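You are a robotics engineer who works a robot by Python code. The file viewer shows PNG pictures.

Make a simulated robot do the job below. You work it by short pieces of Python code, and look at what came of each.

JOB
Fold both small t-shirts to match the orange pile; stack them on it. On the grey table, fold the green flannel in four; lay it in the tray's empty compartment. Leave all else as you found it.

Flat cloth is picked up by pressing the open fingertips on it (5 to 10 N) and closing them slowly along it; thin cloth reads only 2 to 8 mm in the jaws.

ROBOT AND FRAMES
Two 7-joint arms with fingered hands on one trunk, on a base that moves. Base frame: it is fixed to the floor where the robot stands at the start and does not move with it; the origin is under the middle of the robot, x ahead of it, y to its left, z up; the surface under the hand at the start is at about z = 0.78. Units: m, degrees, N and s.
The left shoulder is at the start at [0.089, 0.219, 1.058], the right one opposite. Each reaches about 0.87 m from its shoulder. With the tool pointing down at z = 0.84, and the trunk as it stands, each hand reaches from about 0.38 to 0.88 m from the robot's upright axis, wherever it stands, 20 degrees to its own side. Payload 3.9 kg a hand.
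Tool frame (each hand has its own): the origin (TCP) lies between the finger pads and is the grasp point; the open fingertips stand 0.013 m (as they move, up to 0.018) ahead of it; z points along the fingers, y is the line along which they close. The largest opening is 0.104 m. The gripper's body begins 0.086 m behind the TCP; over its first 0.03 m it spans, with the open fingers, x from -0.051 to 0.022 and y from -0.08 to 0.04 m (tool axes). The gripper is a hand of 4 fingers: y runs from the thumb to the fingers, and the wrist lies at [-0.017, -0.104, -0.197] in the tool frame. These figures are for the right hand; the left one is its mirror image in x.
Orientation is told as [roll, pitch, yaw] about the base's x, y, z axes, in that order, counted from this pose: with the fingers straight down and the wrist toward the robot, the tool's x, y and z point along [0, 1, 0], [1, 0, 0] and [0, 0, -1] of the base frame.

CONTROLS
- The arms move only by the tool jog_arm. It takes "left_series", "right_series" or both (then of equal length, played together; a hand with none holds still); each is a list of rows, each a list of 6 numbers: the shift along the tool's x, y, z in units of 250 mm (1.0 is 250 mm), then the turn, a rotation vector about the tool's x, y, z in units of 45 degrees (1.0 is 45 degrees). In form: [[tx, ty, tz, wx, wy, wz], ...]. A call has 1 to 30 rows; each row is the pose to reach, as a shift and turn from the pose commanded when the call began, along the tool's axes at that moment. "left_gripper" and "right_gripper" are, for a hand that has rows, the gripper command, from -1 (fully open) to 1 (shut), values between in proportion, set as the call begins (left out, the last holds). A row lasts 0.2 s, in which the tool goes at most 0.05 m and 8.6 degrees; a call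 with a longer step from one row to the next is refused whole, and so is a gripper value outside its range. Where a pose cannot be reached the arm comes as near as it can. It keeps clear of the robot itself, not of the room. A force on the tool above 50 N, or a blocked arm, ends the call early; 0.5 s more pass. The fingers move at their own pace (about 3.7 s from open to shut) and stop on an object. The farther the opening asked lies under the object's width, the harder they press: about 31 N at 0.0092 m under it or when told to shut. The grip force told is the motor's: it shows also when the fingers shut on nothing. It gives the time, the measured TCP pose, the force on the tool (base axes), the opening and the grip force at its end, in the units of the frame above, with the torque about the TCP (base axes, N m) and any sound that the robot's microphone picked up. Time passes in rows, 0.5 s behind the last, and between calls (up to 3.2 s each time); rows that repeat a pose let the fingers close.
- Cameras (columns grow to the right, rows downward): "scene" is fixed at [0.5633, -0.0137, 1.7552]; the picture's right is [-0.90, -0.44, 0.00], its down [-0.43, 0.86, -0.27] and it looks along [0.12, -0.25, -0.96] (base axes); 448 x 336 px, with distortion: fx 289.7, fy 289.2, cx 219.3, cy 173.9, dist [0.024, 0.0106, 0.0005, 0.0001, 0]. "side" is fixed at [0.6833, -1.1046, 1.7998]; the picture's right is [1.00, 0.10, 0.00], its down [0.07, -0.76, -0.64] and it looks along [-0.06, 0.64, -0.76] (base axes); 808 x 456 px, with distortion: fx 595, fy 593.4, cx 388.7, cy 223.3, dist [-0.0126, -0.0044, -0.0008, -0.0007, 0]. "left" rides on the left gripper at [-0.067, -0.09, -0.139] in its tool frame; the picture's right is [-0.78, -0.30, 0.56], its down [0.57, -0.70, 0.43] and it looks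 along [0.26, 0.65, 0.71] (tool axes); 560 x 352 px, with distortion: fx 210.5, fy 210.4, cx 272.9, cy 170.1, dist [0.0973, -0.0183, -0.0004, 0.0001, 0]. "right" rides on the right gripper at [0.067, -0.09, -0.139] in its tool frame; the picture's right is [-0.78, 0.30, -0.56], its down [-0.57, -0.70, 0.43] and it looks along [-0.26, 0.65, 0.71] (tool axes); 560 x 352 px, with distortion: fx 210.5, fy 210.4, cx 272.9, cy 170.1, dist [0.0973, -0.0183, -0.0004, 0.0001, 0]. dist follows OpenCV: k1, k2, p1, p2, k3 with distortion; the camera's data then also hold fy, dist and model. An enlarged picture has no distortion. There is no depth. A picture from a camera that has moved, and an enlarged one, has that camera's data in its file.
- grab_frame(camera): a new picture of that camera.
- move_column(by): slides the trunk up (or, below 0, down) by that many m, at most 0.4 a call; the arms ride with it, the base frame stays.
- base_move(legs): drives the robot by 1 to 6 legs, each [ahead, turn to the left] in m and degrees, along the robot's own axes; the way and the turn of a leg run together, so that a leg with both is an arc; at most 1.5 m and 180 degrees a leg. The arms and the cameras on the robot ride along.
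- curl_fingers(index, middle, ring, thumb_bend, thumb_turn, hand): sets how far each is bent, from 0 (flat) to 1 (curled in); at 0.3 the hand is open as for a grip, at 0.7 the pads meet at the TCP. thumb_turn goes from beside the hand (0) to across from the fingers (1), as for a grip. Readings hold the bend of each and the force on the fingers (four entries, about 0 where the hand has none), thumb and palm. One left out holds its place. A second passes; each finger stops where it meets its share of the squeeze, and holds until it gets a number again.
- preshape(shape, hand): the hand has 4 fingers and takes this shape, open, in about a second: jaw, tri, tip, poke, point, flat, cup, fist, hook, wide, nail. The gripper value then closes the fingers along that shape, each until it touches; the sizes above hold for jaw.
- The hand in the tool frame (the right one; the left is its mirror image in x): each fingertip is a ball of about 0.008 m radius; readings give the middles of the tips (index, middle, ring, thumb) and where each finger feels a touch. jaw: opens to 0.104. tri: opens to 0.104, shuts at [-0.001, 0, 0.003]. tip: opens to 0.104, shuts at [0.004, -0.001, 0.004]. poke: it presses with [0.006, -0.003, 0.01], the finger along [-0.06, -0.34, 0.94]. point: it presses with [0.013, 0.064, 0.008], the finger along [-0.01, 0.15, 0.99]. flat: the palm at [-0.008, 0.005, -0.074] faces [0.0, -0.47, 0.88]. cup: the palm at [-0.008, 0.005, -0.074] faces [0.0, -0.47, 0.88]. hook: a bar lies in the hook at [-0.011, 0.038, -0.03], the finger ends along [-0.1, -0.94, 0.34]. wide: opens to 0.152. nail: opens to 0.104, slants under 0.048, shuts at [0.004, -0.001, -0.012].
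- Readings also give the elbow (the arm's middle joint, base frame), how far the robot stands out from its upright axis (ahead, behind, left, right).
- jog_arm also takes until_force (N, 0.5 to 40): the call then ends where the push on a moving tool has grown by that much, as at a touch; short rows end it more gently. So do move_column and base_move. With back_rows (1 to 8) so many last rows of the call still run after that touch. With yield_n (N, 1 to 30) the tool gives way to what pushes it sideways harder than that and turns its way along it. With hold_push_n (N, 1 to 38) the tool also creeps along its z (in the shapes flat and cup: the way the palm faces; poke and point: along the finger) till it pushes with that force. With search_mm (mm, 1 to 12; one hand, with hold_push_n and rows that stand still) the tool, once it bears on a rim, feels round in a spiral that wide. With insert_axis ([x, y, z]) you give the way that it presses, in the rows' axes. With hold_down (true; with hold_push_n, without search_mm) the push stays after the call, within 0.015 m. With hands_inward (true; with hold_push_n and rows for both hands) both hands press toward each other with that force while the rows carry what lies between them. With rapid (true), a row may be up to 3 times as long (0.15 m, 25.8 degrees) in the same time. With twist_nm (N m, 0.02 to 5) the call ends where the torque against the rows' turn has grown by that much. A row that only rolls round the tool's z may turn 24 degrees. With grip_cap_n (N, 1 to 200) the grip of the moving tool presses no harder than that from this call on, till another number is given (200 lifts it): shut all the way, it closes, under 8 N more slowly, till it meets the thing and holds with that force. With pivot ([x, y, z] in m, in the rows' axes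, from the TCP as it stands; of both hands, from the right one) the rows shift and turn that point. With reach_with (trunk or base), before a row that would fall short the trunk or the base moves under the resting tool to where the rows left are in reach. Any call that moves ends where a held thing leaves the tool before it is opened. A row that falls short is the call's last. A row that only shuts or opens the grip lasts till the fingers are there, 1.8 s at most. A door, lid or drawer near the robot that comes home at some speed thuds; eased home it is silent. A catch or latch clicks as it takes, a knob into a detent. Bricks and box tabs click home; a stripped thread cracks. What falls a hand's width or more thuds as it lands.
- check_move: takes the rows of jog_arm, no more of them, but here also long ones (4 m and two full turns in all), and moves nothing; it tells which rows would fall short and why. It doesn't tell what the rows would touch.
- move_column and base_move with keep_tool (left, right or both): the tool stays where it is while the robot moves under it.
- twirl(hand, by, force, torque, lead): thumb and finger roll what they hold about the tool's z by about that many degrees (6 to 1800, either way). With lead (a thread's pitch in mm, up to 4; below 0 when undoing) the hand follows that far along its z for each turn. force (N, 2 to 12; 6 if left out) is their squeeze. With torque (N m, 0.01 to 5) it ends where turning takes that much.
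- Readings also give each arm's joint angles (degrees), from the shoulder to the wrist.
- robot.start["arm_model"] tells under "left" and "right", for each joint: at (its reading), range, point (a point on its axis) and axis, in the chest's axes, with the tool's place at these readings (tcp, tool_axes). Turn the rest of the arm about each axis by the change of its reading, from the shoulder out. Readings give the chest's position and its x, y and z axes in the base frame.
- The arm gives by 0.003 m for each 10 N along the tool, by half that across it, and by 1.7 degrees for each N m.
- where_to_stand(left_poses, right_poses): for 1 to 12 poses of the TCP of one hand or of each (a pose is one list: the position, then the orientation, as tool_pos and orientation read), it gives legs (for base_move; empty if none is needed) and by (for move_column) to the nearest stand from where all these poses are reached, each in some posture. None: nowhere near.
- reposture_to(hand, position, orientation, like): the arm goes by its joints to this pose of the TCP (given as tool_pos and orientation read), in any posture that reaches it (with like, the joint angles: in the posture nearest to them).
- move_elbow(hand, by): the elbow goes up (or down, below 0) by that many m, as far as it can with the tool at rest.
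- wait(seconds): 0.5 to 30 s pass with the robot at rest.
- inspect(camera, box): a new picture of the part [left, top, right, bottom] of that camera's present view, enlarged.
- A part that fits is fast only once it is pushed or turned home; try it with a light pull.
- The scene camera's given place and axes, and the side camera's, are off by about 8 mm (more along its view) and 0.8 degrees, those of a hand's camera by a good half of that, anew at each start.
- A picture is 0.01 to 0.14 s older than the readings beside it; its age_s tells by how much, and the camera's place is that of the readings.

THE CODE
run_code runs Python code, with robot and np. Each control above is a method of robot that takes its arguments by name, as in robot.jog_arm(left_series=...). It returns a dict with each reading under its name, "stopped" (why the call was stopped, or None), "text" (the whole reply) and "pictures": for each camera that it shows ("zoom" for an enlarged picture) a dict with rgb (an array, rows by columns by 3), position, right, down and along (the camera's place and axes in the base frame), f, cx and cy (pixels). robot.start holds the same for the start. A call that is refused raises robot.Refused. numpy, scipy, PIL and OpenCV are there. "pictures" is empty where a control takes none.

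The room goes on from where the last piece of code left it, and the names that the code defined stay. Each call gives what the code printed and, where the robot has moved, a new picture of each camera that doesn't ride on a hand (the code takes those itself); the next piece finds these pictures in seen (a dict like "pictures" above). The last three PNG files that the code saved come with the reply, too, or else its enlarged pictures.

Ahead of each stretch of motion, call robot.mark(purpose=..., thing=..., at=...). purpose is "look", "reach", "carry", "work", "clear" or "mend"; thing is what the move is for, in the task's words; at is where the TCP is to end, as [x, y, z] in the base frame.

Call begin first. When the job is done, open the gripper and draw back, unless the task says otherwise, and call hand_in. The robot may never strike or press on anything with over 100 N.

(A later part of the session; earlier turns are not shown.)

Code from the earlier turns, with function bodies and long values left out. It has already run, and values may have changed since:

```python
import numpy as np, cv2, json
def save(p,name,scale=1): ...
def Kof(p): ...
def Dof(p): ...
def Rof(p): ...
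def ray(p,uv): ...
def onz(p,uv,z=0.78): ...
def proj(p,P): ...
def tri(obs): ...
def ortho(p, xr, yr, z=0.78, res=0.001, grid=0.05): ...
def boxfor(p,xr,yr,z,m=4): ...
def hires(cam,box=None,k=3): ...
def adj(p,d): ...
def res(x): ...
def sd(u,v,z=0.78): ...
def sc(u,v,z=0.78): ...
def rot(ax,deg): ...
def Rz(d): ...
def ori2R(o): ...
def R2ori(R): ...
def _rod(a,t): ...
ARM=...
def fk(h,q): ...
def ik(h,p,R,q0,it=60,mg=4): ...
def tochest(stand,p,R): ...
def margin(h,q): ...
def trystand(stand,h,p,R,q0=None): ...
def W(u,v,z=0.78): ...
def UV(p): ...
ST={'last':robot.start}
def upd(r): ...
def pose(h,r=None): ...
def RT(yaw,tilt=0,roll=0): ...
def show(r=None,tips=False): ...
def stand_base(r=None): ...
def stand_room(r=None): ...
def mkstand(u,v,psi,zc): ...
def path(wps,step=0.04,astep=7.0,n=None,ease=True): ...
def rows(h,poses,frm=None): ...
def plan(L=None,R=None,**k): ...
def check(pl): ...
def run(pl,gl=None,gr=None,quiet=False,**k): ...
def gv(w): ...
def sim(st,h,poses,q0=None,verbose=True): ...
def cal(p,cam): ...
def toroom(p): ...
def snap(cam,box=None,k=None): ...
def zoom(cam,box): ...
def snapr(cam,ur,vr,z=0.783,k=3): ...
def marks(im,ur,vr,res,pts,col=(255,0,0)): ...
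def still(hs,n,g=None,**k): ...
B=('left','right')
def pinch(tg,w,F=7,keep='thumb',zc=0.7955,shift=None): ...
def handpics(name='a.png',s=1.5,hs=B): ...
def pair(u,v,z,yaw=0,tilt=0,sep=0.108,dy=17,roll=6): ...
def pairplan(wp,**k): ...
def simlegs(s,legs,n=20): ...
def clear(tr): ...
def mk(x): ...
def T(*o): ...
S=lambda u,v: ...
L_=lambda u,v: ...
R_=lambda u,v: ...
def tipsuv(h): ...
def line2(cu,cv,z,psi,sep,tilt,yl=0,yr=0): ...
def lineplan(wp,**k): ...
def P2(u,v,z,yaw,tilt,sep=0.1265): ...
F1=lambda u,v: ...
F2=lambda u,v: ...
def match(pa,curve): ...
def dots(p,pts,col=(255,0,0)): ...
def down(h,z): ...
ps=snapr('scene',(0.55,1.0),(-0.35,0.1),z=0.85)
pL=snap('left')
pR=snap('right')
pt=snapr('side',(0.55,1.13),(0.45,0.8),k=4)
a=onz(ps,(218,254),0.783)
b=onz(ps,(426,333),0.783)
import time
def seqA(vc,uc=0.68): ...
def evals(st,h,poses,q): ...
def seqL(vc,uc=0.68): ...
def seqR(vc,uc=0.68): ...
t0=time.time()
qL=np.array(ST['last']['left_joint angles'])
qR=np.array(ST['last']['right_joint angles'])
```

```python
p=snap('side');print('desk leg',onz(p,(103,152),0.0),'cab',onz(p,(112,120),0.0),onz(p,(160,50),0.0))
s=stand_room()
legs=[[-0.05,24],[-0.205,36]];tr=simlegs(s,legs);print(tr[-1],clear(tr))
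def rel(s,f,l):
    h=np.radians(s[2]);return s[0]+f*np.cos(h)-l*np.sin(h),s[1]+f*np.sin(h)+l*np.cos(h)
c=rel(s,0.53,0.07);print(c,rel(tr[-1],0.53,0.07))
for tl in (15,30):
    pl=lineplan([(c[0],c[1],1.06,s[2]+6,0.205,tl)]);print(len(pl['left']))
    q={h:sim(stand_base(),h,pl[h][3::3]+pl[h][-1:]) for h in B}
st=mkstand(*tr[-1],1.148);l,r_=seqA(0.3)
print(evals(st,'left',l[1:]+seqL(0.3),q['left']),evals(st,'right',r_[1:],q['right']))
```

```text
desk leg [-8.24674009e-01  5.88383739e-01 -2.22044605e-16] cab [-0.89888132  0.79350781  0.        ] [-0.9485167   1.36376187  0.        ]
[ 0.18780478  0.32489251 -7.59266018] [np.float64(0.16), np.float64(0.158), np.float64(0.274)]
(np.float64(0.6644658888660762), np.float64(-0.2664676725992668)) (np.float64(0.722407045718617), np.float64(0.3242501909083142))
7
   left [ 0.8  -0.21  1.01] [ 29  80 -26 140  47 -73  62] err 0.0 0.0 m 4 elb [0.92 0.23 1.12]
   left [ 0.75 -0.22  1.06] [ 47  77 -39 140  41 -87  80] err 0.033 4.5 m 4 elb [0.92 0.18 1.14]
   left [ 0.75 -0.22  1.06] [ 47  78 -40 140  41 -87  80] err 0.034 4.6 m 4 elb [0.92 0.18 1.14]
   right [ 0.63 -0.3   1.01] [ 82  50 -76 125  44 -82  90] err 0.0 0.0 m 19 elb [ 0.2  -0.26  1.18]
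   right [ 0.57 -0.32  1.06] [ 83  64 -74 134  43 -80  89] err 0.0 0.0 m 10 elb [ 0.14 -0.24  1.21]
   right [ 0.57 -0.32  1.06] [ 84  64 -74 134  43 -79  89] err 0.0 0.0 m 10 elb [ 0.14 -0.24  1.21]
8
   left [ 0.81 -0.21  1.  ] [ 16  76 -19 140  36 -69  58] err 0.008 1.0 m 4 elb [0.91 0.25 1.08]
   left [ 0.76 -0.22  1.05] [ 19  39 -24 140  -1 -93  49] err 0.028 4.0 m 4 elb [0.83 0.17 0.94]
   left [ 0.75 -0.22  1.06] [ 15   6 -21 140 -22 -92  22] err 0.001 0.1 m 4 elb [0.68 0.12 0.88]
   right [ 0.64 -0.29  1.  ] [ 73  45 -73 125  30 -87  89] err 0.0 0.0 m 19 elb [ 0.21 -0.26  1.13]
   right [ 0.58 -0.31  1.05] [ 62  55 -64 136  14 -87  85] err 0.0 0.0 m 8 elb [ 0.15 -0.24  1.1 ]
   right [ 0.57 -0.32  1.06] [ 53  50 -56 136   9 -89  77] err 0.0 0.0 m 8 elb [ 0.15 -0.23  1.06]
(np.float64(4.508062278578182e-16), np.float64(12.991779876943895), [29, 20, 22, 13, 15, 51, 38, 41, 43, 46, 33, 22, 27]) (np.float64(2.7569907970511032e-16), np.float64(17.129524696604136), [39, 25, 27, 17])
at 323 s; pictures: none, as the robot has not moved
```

```python
legs=[[-0.06,34],[-0.21,26]];tr=simlegs(s,legs);print(tr[-1],clear(tr))
c=rel(s,0.595,0.07);print(c,rel(tr[-1],0.595,0.07))
for tl in (12,22):
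    pl=lineplan([(c[0],c[1],1.055,s[2]+7,0.205,tl)]);print(len(pl['left']))
    q={h:sim(stand_base(),h,pl[h][3::3]+pl[h][-1:]) for h in B}
st=mkstand(*tr[-1],1.148);l,r_=seqA(0.27,0.71)
print(evals(st,'left',l[1:]+seqL(0.27,0.71),q['left']),evals(st,'right',r_[1:],q['right']))
_=sim(st,'left',l[1:]+seqL(0.27,0.71),q['left'])
```

```text
[ 0.16528248  0.31574726 -7.59266018] [np.float64(0.156), np.float64(0.158), np.float64(0.275)]
(np.float64(0.6892431616014326), np.float64(-0.3265599912082017)) (np.float64(0.7643148639494494), np.float64(0.3065165317956539))
7
   left [ 0.81 -0.25  1.01] [ 41  79 -37 132  49 -72  61] err 0.0 0.0 m 12 elb [0.92 0.2  1.13]
   left [ 0.78 -0.28  1.06] [ 65  77 -58 131  46 -79  80] err 0.0 0.0 m 13 elb [0.92 0.14 1.18]
   left [ 0.78 -0.28  1.06] [ 70  79 -63 131  47 -77  82] err 0.0 0.0 m 13 elb [0.92 0.15 1.19]
   right [ 0.64 -0.33  1.01] [ 81  47 -74 116  46 -79  83] err 0.0 0.0 m 28 elb [ 0.21 -0.26  1.17]
   right [ 0.6  -0.38  1.06] [ 84  59 -74 119  48 -73  80] err 0.0 0.0 m 25 elb [ 0.16 -0.25  1.2 ]
   right [ 0.6  -0.38  1.06] [ 85  59 -75 119  48 -72  80] err 0.0 0.0 m 25 elb [ 0.16 -0.25  1.2 ]
7
   left [ 0.81 -0.25  1.01] [ 32  75 -31 134  39 -71  62] err 0.0 0.0 m 10 elb [0.92 0.21 1.1 ]
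   left [ 0.78 -0.28  1.06] [ 49  70 -46 134  27 -83  78] err 0.0 0.0 m 10 elb [0.92 0.15 1.11]
   left [ 0.78 -0.28  1.06] [ 51  72 -49 134  28 -81  80] err 0.0 0.0 m 10 elb [0.92 0.15 1.13]
   right [ 0.64 -0.33  1.01] [ 74  46 -70 118  35 -81  83] err 0.0 0.0 m 26 elb [ 0.21 -0.26  1.14]
   right [ 0.6  -0.38  1.06] [ 73  57 -68 123  29 -75  82] err 0.0 0.0 m 21 elb [ 0.15 -0.25  1.15]
   right [ 0.6  -0.38  1.06] [ 73  58 -68 123  29 -75  82] err 0.0 0.0 m 21 elb [ 0.15 -0.25  1.15]
(np.float64(3.712527752478504e-16), np.float64(20.456846380978988), [41, 27, 29, 21, 27, 41, 49, 39, 42, 51, 34, 20, 25]) (np.float64(4.0282652981125493e-16), np.float64(23.325501429714294), [51, 34, 34, 23])
   left [0.86 0.38 0.92] [ 57  55 -63 103  29 -69  76] err 0.0 0.0 m 41 elb [0.52 0.68 1.08]
   left [0.78 0.38 0.88] [ 30  51 -55 117  -9 -72  82] err 0.0 0.0 m 27 elb [0.44 0.7  0.99]
   left [0.72 0.38 0.81] [  6  37 -48 115 -37 -64  79] err 0.0 0.0 m 29 elb [0.33 0.68 0.91]
   left [0.68 0.38 0.82] [  2  25 -39 123 -16 -79  54] err 0.0 0.0 m 21 elb [0.31 0.63 0.88]
   left [0.72 0.27 0.92] [ 47  46 -49 117  48 -71  33] err 0.0 0.0 m 27 elb [0.51 0.66 1.03]
   left [0.78 0.15 0.8 ] [ 62  18 -57  64  82 -58 -37] err 0.0 0.0 m 41 elb [0.55 0.5  1.04]
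   left [0.78 0.27 0.92] [ 53  42 -40  91  94 -66 -38] err 0.0 0.0 m 49 elb [0.53 0.63 1.05]
   left [0.78 0.39 0.82] [ 28  36 -13  80 103 -76 -72] err 0.0 0.0 m 39 elb [0.45 0.66 0.96]
   left [0.78 0.43 0.83] [ 34  49 -27  88  98 -73 -60] err 0.0 0.0 m 42 elb [0.46 0.7  1.01]
   left [0.78 0.27 0.8 ] [ 51  35 -50  81  83 -64 -41] err 0.0 0.0 m 51 elb [0.52 0.6  1.02]
   left [0.72 0.5  0.98] [ 28  69 -11 105 115 -81 -51] err 0.0 0.0 m 34 elb [0.42 0.77 1.08]
   left [0.71 0.7  0.94] [ 18  78  -4  81 124 -95 -79] err 0.0 0.0 m 20 elb [0.38 0.79 1.1 ]
   left [0.71 0.58 0.82] [ 13  51   0  78 117 -90 -85] err 0.0 0.0 m 25 elb [0.38 0.74 0.98]
at 323 s; pictures: none, as the robot has not moved
```

```python
c=rel(s,0.59,0.07)
pl=lineplan([(c[0],c[1],1.055,s[2]+7,0.205,14)]);check(pl)
robot.mark(purpose='carry',thing='green flannel',at=pl['left'][-1][0].tolist())
r=run(pl,quiet=True);show(r,True)
pL=snap('left');pR=snap('right');save(np.hstack([pL['rgb'],pR['rgb']]),'b.png',1.6)
p=snapr('side',(0.5,0.9),(-0.45,-0.15),z=0.95);save(p['rgb'],'c.png',1)
```

```text
every row is in reach
left fingertips at the last pose, as now bent (base frame): [[0.726, -0.38, 1.052], [0.744, -0.376, 1.05], [0.759, -0.367, 1.054], [0.727, -0.362, 1.048]]
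right fingertips at the last pose, as now bent (base frame): [[0.548, -0.449, 1.052], [0.531, -0.455, 1.053], [0.515, -0.462, 1.055], [0.537, -0.438, 1.049]]
t 324.4 stopped: None
  left uvz [ 0.7768 -0.2721  1.055 ] ori [ -0.1 -14.  -60.4] F [0.0, 0.4, -0.2] w 0.0 g 15.3 q [45, 61, -36, 131, 34, -92, 69]
     tips [[-0.0078, 0.0003, 0.0029], [0.0101, 0.0042, 0.0059], [0.0291, 0.0006, -0.0004], [0.0025, -0.016, 0.0028]] [0.1, 0.1, 0.0, 0.0, 0.0, 0.1]
  right uvz [ 0.5983 -0.3722  1.0551] ori [ -0.4 -13.9 -60.5] F [-0.5, -0.4, -0.5] w 0.0 g 14.7 q [56, 39, -44, 118, 28, -91, 61]
     tips [[0.0068, 0.0001, 0.0031], [-0.0106, -0.0015, 0.0033], [-0.0291, -0.0001, 0.0], [-0.001, -0.0154, 0.0026]] [0.0, 0.1, 0.1, 0.0, 0.0, 0.0]
  stand [  0.398   0.197 -67.593   1.148]
at 326 s; pictures: scene, side, b.png, c.png
```

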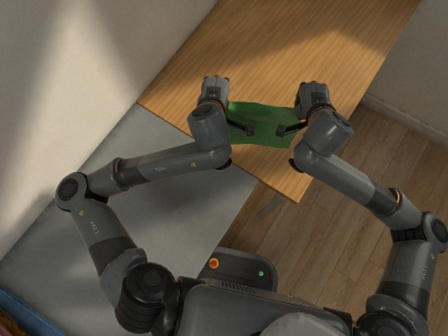

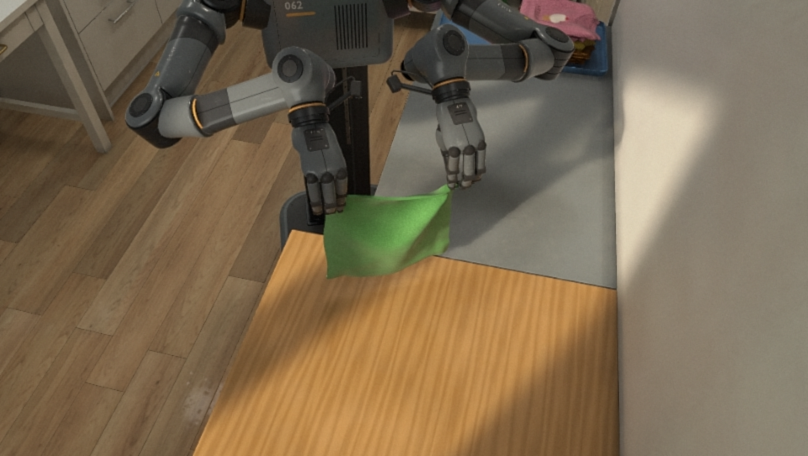

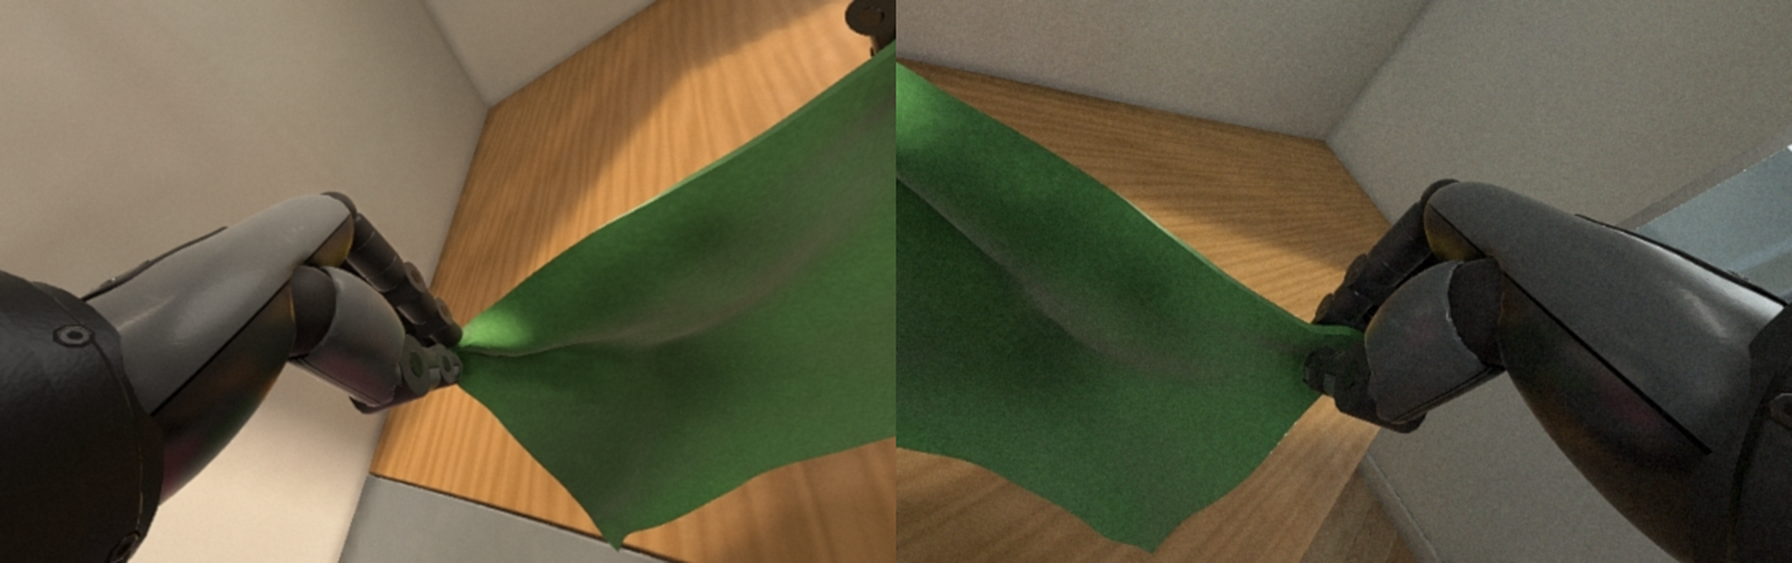

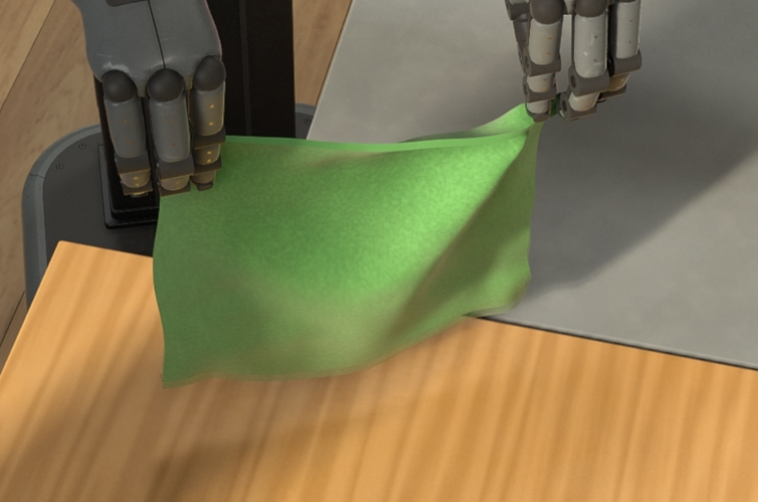

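```python
s=stand_room()
legs=[[-0.06,38],[-0.225,22]];tr=simlegs(s,legs);print(tr[-1],clear(tr));e=rel(tr[-1],0.59,0.17);print(rel(tr[-1],0.59,0.07))
robot.mark(purpose='carry',thing='green flannel',at=W(e[0],e[1],1.055).tolist())
r=upd(robot.base_move(legs=legs));show(r,True)
pL=snap('left');pR=snap('right');save(np.hstack([pL['rgb'],pR['rgb']]),'b.png',1.6)
p=snapr('side',(0.55,1.0),(0.1,0.5),z=0.92);save(p['rgb'],'c.png',1)
```

```text
[ 0.1471163   0.3122579  -7.59266018] [np.float64(0.153), np.float64(0.158), np.float64(0.276)]
(np.float64(0.741192521104326), np.float64(0.30368781705312103))
t 329.6 stopped: None
  left uvz [0.7504 0.3925 1.0545] ori [  0.  -14.   -2.6] F [-0.1, -0.1, -0.1] w 0.0 g 15.0 q [45, 61, -36, 131, 34, -92, 69]
     tips [[-0.0074, -0.002, 0.0018], [0.0101, 0.0042, 0.0059], [0.0291, 0.0006, -0.0004], [0.0041, -0.0146, 0.0028]] [0.0, 0.0, 0.0, 0.0, 0.1, 0.0]
  right uvz [0.7406 0.1878 1.0545] ori [ -0.1 -13.6  -2.7] F [0.1, -0.5, -0.3] w 0.0 g 14.8 q [56, 39, -44, 118, 28, -91, 60]
     tips [[0.0068, 0.0001, 0.0031], [-0.0115, -0.0006, 0.002], [-0.0291, -0.0001, 0.0], [-0.001, -0.0154, 0.0026]] [0.0, 0.1, 0.0, 0.0, 0.0, 0.0]
  stand [ 0.152  0.321 -9.665  1.148]
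at 331 s; pictures: scene, side, b.png, c.png
```

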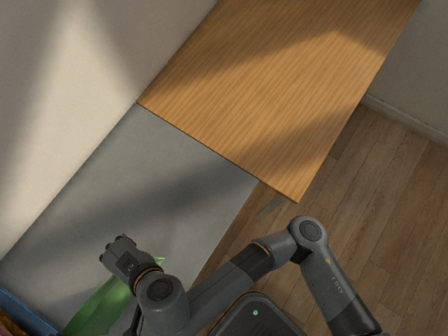

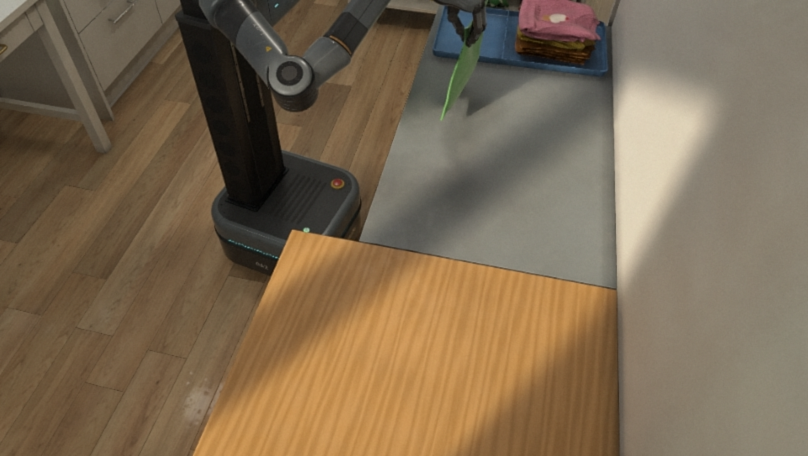

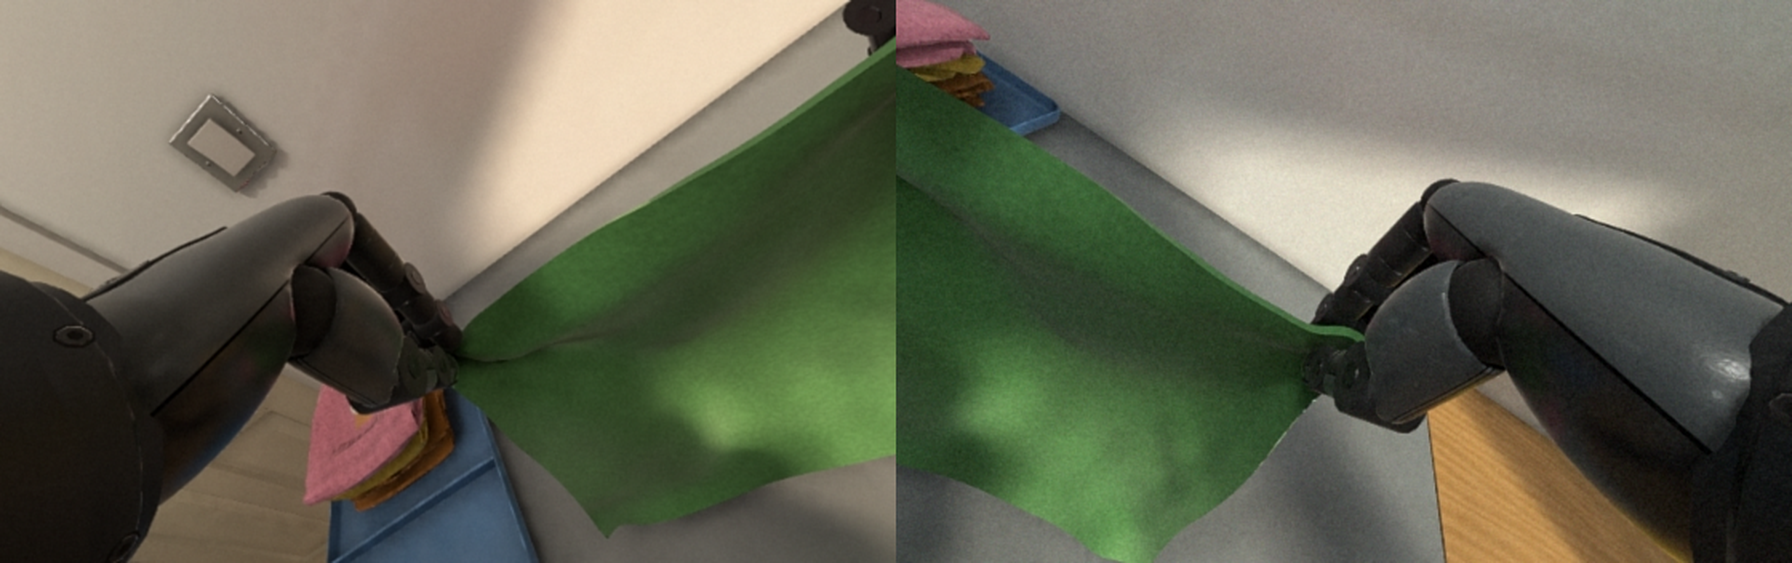

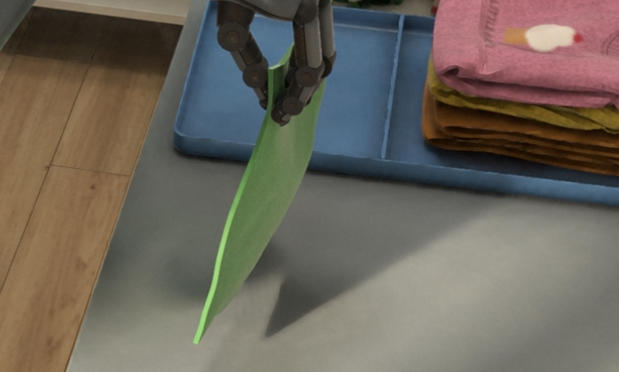

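```python
pl=lineplan([(0.755,0.283,1.0,-1,0.204,12),(0.805,0.28,0.935,0,0.204,8),(0.875,0.28,0.895,0,0.204,5)],step=0.03);print(len(pl['left']));check(pl)
robot.mark(purpose='work',thing='green flannel',at=pl['left'][-1][0].tolist())
r=run(pl,quiet=True);show(r,True)
pL=snap('left');pR=snap('right');save(np.hstack([pL['rgb'],pR['rgb']]),'b.png',1.6)
p=snapr('side',(0.6,1.0),(0.1,0.5),z=0.83,k=4);save(p['rgb'],'c.png',1)
ps=snapr('scene',(0.6,1.0),(0.1,0.45),z=0.8,k=4);save(ps['rgb'],'a.png',1)
```

```text
10
every row is in reach
left fingertips at the last pose, as now bent (base frame): [[0.916, 0.252, 0.893], [0.924, 0.269, 0.89], [0.923, 0.287, 0.895], [0.904, 0.265, 0.891]]
right fingertips at the last pose, as now bent (base frame): [[0.892, 0.064, 0.893], [0.888, 0.046, 0.894], [0.887, 0.028, 0.896], [0.876, 0.059, 0.892]]
t 336.3 stopped: None
  left uvz [0.8742 0.3819 0.8956] ori [-0.1 -5.  -0.2] F [-0.3, 0.2, 0.1] w 0.0 g 15.5 q [49, 45, -49, 93, 29, -72, 62]
     tips [[-0.0074, -0.002, 0.0018], [0.0101, 0.0042, 0.0059], [0.0291, 0.0006, -0.0004], [0.0047, -0.016, 0.0031]] [0.0, 0.0, 0.0, 0.0, 0.0, 0.0]
  right uvz [0.8744 0.1788 0.8955] ori [-0.3 -5.2  0.2] F [-0.2, -0.9, -0.1] w 0.0 g 15.0 q [60, 25, -54, 74, 32, -64, 48]
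     tips [[0.0068, 0.0001, 0.0031], [-0.0115, -0.0006, 0.002], [-0.0291, -0.0001, 0.0], [-0.001, -0.0154, 0.0026]] [0.0, 0.0, 0.0, 0.0, 0.0, 0.0]
  stand [ 0.151  0.321 -9.665  1.148]
at 336 s; pictures: scene, side, b.png, c.png, a.png
```

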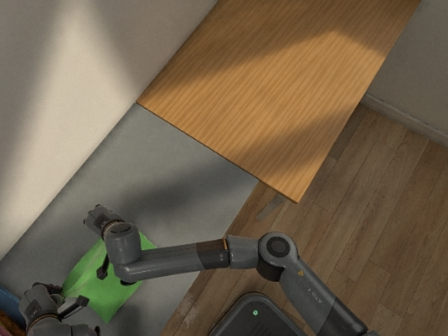

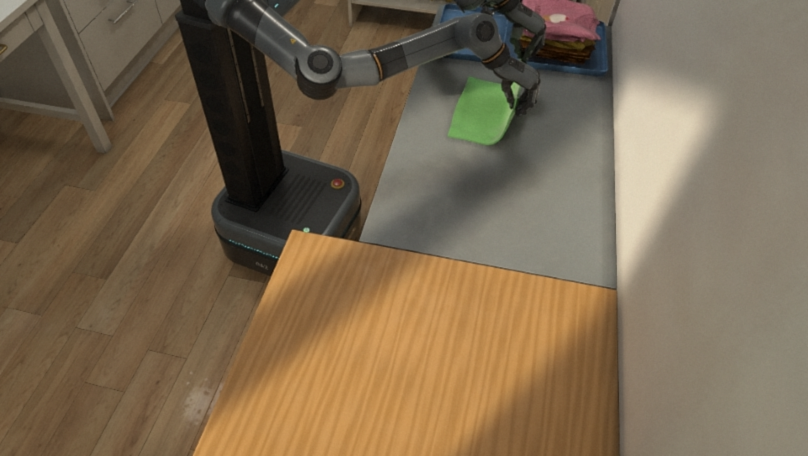

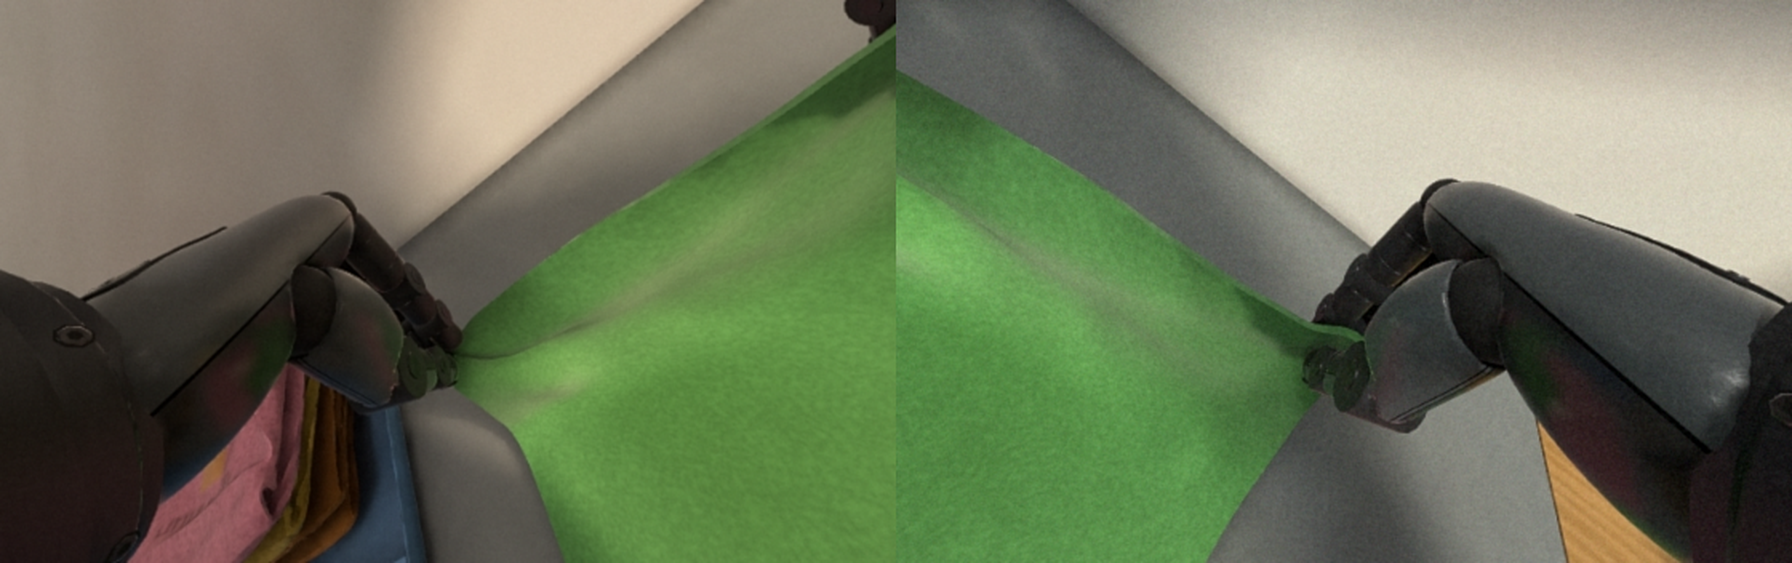

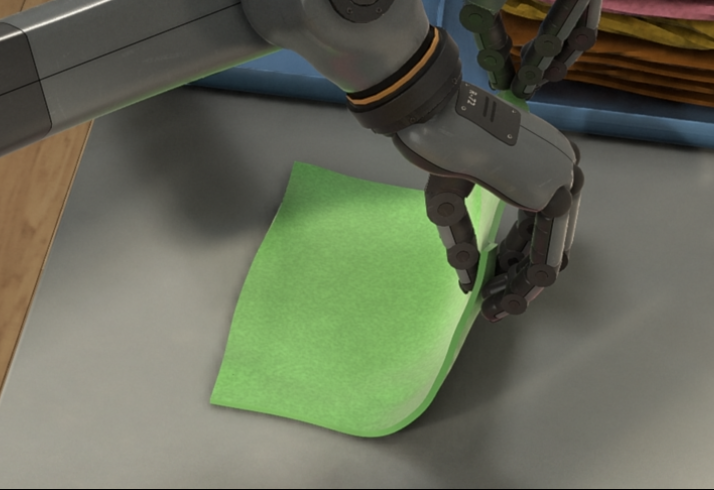

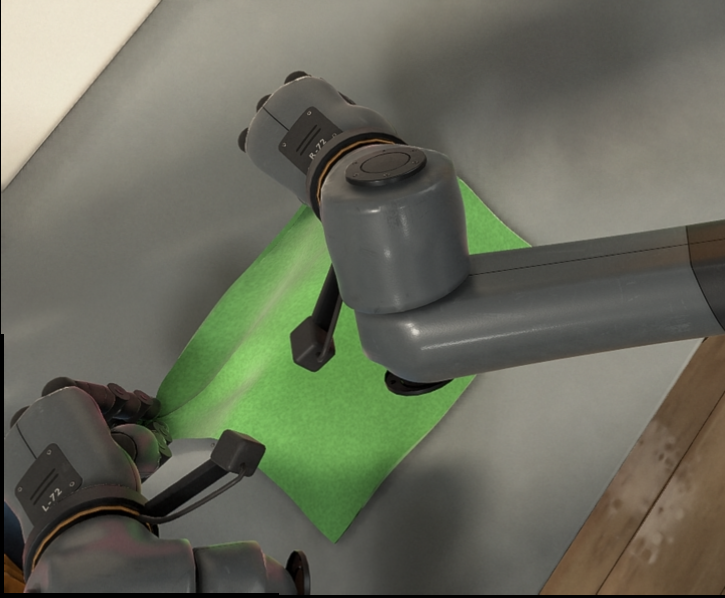

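```python
zc=0.785
print('side R corner',onz(p,(212,401),zc),'L corner',onz(p,(296,161),zc),'mid',onz(p,(245,280),zc),'right edge',onz(p,(300,418),zc),'left edge',onz(p,(420,188),zc))
print('scene L corner',onz(ps,(335,541),zc),'left edge',onz(ps,(265,475),zc),'front',onz(ps,(475,377),zc),'right edge',onz(ps,(532,246),zc),onz(ps,(460,178),0.79))
print(T((p,(296,161)),(ps,(335,541))))
print([np.round(t,3) for t in tipsuv('left')],[np.round(t,3) for t in tipsuv('right')])
z1=snapr('side',(0.83,0.93),(0.12,0.22),z=0.89,k=6);z2=snapr('side',(0.83,0.93),(0.33,0.43),z=0.89,k=6)
save(dots(z1,tipsuv('right')),'a.png',2);save(dots(z2,tipsuv('left')),'b.png',2)
zl=zoom('left',[330,0,560,150]);zr=zoom('right',[220,160,360,280]);save(zr['rgb'],'c.png',1)
```

```text
side R corner [0.71733235 0.15069943 0.785     ] L corner [0.73316884 0.41504105 0.785     ] mid [0.71882061 0.27569616 0.785     ] right edge [0.7741004  0.14781996 0.785     ] left edge [0.82173859 0.40437141 0.785     ]
scene L corner [0.73390562 0.40999577 0.785     ] left edge [0.8085236  0.40407504 0.785     ] front [0.71736612 0.25774333 0.785     ] right edge [0.74031617 0.15267143 0.785     ] [0.82113365 0.14169096 0.79      ]
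(array([0.733, 0.408, 0.79 ]), array([0.0003, 0.0003]))
[array([0.872, 0.374, 0.894]), array([0.879, 0.392, 0.89 ]), array([0.875, 0.411, 0.896]), array([0.859, 0.387, 0.891])] [array([0.875, 0.186, 0.892]), array([0.874, 0.167, 0.894]), array([0.874, 0.15 , 0.896]), array([0.859, 0.178, 0.892])]
at 336 s; pictures: a.png, b.png, c.png
```

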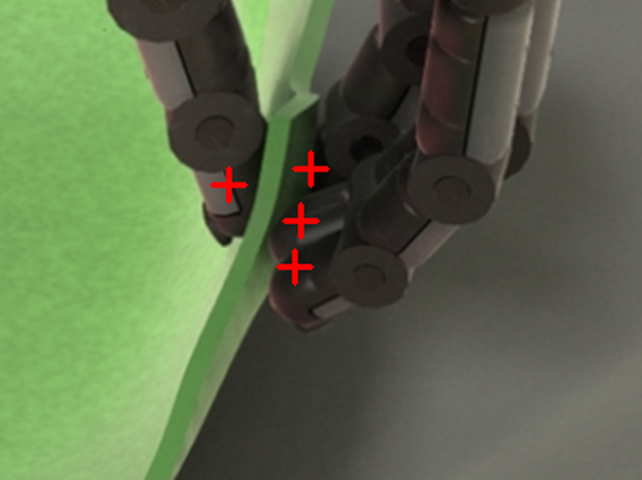

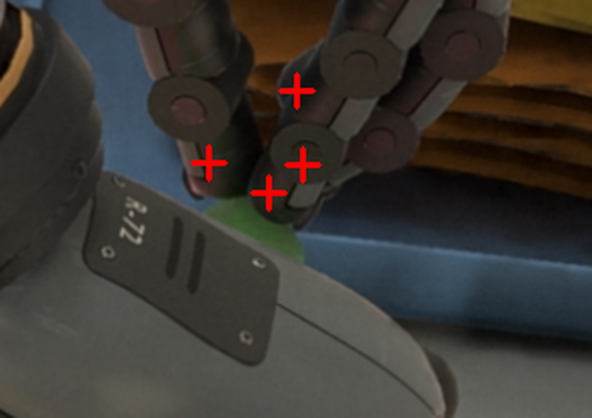

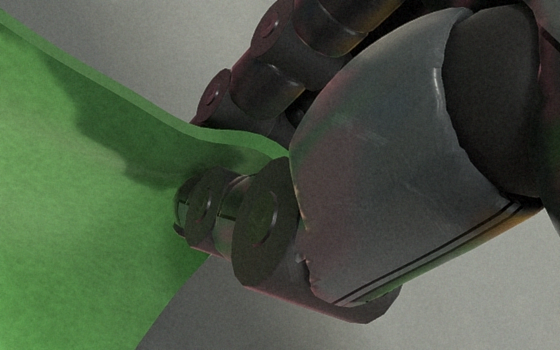

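```python
pl=lineplan([(0.83,0.283,0.882,1,0.204,18),(0.785,0.286,0.853,2,0.204,30),(0.757,0.288,0.819,3,0.204,36)],step=0.025);print(len(pl['left']));check(pl)
robot.mark(purpose='work',thing='green flannel',at=pl['left'][-1][0].tolist())
r=run(pl,quiet=True);show(r,True)
pL=snap('left');pR=snap('right');save(np.hstack([pL['rgb'],pR['rgb']]),'b.png',1.6)
p=snapr('side',(0.65,0.92),(0.12,0.45),z=0.8,k=6);save(p['rgb'],'c.png',1.3)
ps=snapr('scene',(0.66,0.92),(0.12,0.45),z=0.8,k=5);save(ps['rgb'],'a.png',1)
```

```text
8
every row is in reach
left fingertips at the last pose, as now bent (base frame): [[0.797, 0.276, 0.816], [0.806, 0.294, 0.816], [0.801, 0.312, 0.819], [0.787, 0.288, 0.807]]
right fingertips at the last pose, as now bent (base frame): [[0.783, 0.087, 0.817], [0.78, 0.069, 0.817], [0.778, 0.051, 0.819], [0.77, 0.081, 0.809]]
t 339.0 stopped: None
  left uvz [0.7516 0.3904 0.8189] ori [ -0.1 -36.1   3.1] F [0.0, 0.7, 0.8] w 0.0 g 14.9 q [21, 50, -61, 110, -35, -70, 99]
     tips [[-0.0074, -0.002, 0.0018], [0.0101, 0.0042, 0.0059], [0.0291, 0.0006, -0.0004], [0.0038, -0.0152, 0.0032]] [0.1, 0.1, 0.0, 0.0, 0.1, 0.0]
  right uvz [0.7618 0.1863 0.8194] ori [  0.3 -35.9   2.5] F [0.0, -1.3, -0.2] w 0.0 g 14.6 q [24, 34, -56, 97, -34, -43, 83]
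     tips [[0.0068, 0.0001, 0.0031], [-0.0115, -0.0006, 0.002], [-0.0291, -0.0001, 0.0], [0.0004, -0.0137, 0.002]] [0.0, 0.0, 0.0, 0.0, 0.0, 0.1]
  stand [ 0.151  0.321 -9.665  1.148]
at 339 s; pictures: scene, side, b.png, c.png, a.png
```

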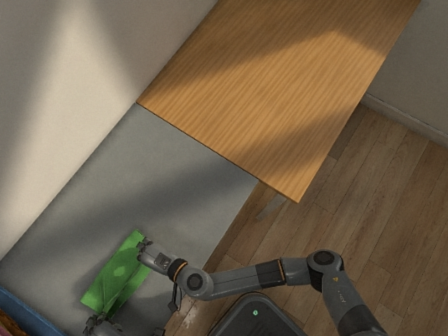

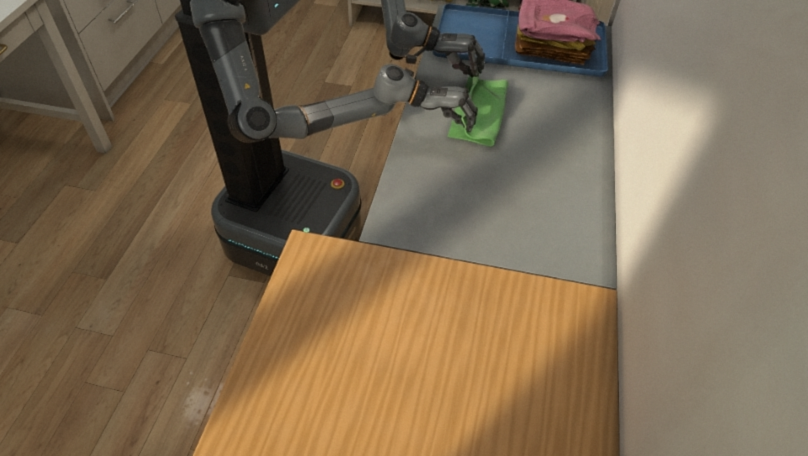

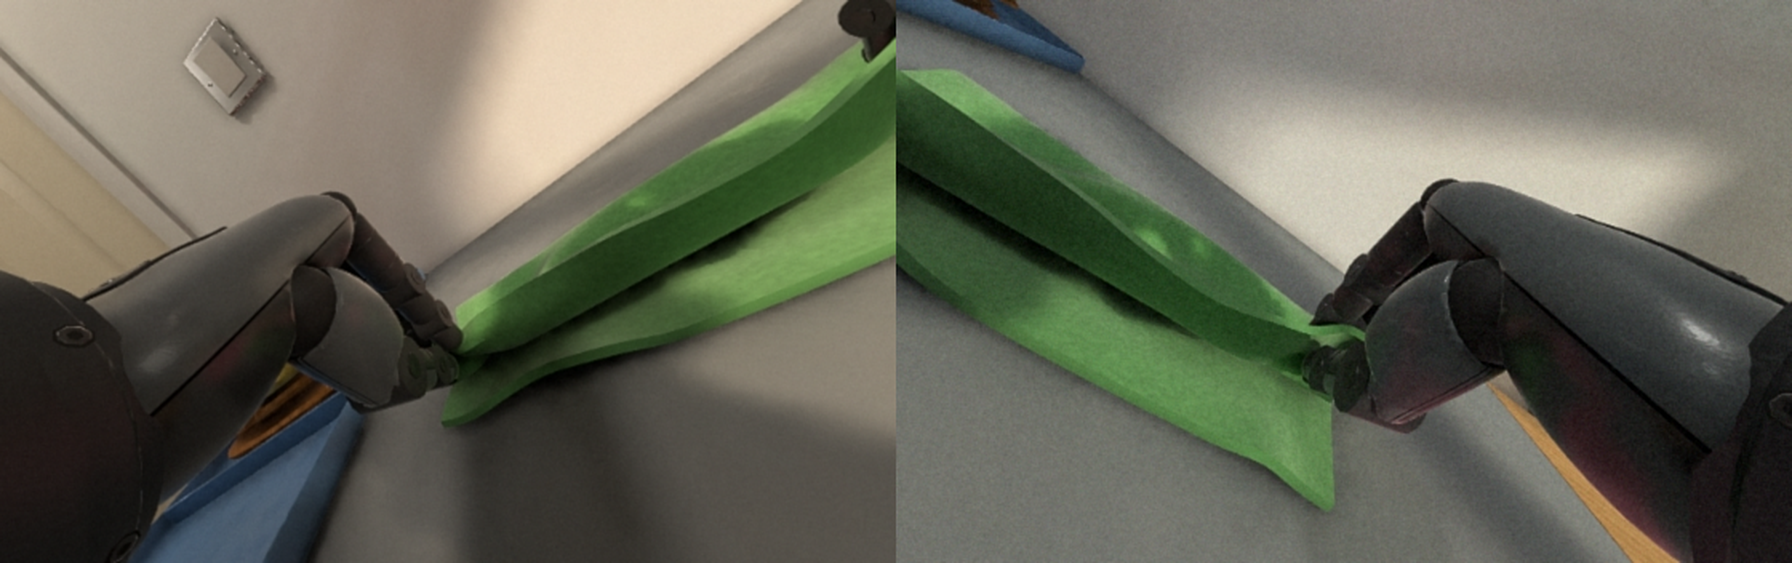

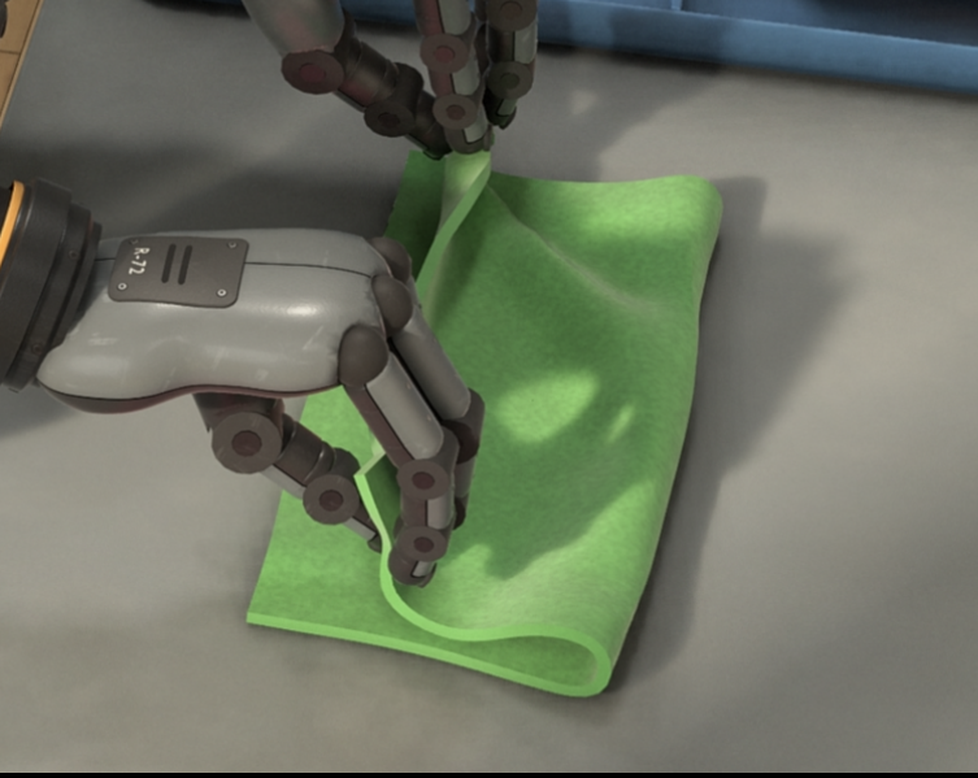

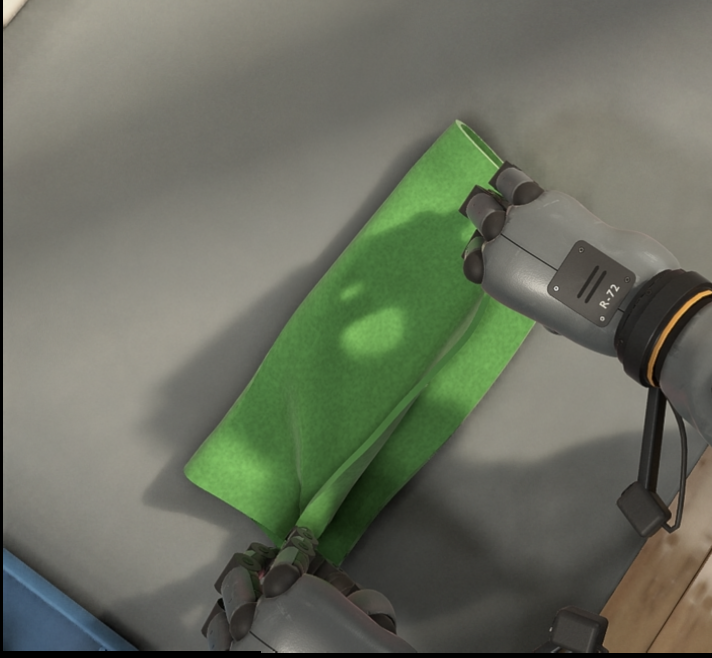

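```python
def onv(p,uv,v0,v1=None,u0=0.717,sl=0.0):
    o,d=ray(p,uv);n=np.array([-sl,1,0]);t=(n@np.array([u0,v0,0])-n@o)/(n@d);return o+t*d
k_=1.3
bot=[(248,618),(330,630),(420,648),(510,672),(575,690),(598,685),(606,665)]
top=[(606,665),(592,645),(560,634),(510,633),(460,634),(420,622),(392,597),(385,560),(376,515),(360,474)]
c0=onz(p,np.array(bot[0])/k_,0.7825);c1=onz(p,np.array(bot[4])/k_,0.7825);print(c0,c1);sl=(c1[1]-c0[1])/(c1[0]-c0[0])
for nm,l in(('bot',bot),('top',top)):
    P=np.array([onv(p,np.array(q)/k_,c0[1],u0=c0[0],sl=sl) for q in l]);print(nm,np.round(P,3).tolist(),np.linalg.norm(np.diff(P,axis=0),axis=1).sum())
print('apexR',T((p,(600/k_,652/k_)),(ps,(458,121))),'apexL',T((p,(712/k_,184/k_)),(ps,(185,473))))
print('L corner side',onz(p,(411/k_,152/k_),0.787),'left cam',onz(pL,(443/1.6,424/1.6),0.784),'R corner right cam',onz(pR,((1331-896)/1.6,508/1.6),0.782))
o=ortho(ps,(0.68,0.9),(0.1,0.45),z=0.795,res=0.0005);save(o,'a.png',1)
zl=zoom('left',[230,170,350,290]);save(zl['rgb'],'b.png',1)
```

```text
[0.7164758  0.15321193 0.7825    ] [0.82478659 0.14354666 0.7825    ]
bot [[0.716, 0.153, 0.782], [0.744, 0.151, 0.785], [0.773, 0.148, 0.786], [0.803, 0.145, 0.784], [0.825, 0.144, 0.782], [0.832, 0.143, 0.787], [0.833, 0.143, 0.796]] 0.12611737866844125
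top [[0.833, 0.143, 0.796], [0.828, 0.143, 0.803], [0.817, 0.144, 0.804], [0.801, 0.146, 0.8], [0.786, 0.147, 0.795], [0.772, 0.148, 0.797], [0.762, 0.149, 0.804], [0.758, 0.149, 0.819], [0.754, 0.15, 0.836], [0.747, 0.15, 0.851]] 0.1276096172608303
apexR (array([0.831, 0.141, 0.802]), array([0.0008, 0.0008])) apexL (array([0.84 , 0.402, 0.798]), array([0.0003, 0.0003]))
L corner side [0.73259435 0.41057504 0.787     ] left cam [0.73652824 0.41539417 0.784     ] R corner right cam [0.71156705 0.16121942 0.782     ]
at 339 s; pictures: a.png, b.png
```

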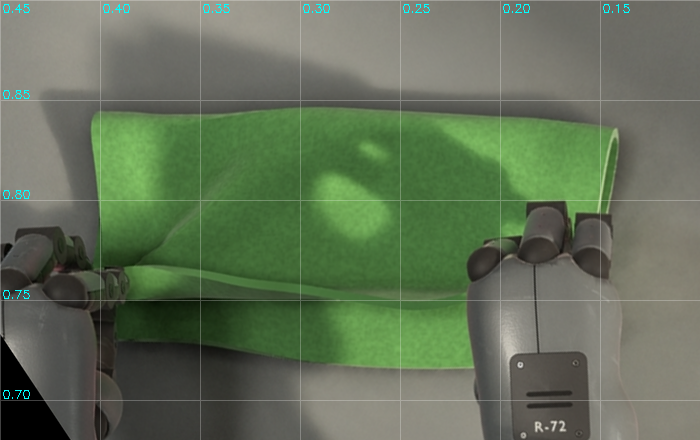

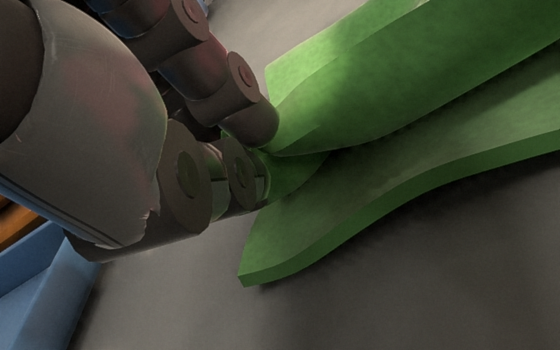

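```python
z1=snapr('scene',(0.72,0.80),(0.36,0.43),z=0.81,k=6);z2=snapr('side',(0.72,0.80),(0.36,0.43),z=0.81,k=6)
save(z1['rgb'],'a.png',3);save(z2['rgb'],'b.png',3)
zl=zoom('left',[250,190,330,250]);save(zl['rgb'],'c.png',1.5)
```

```text
at 339 s; pictures: a.png, b.png, c.png
```

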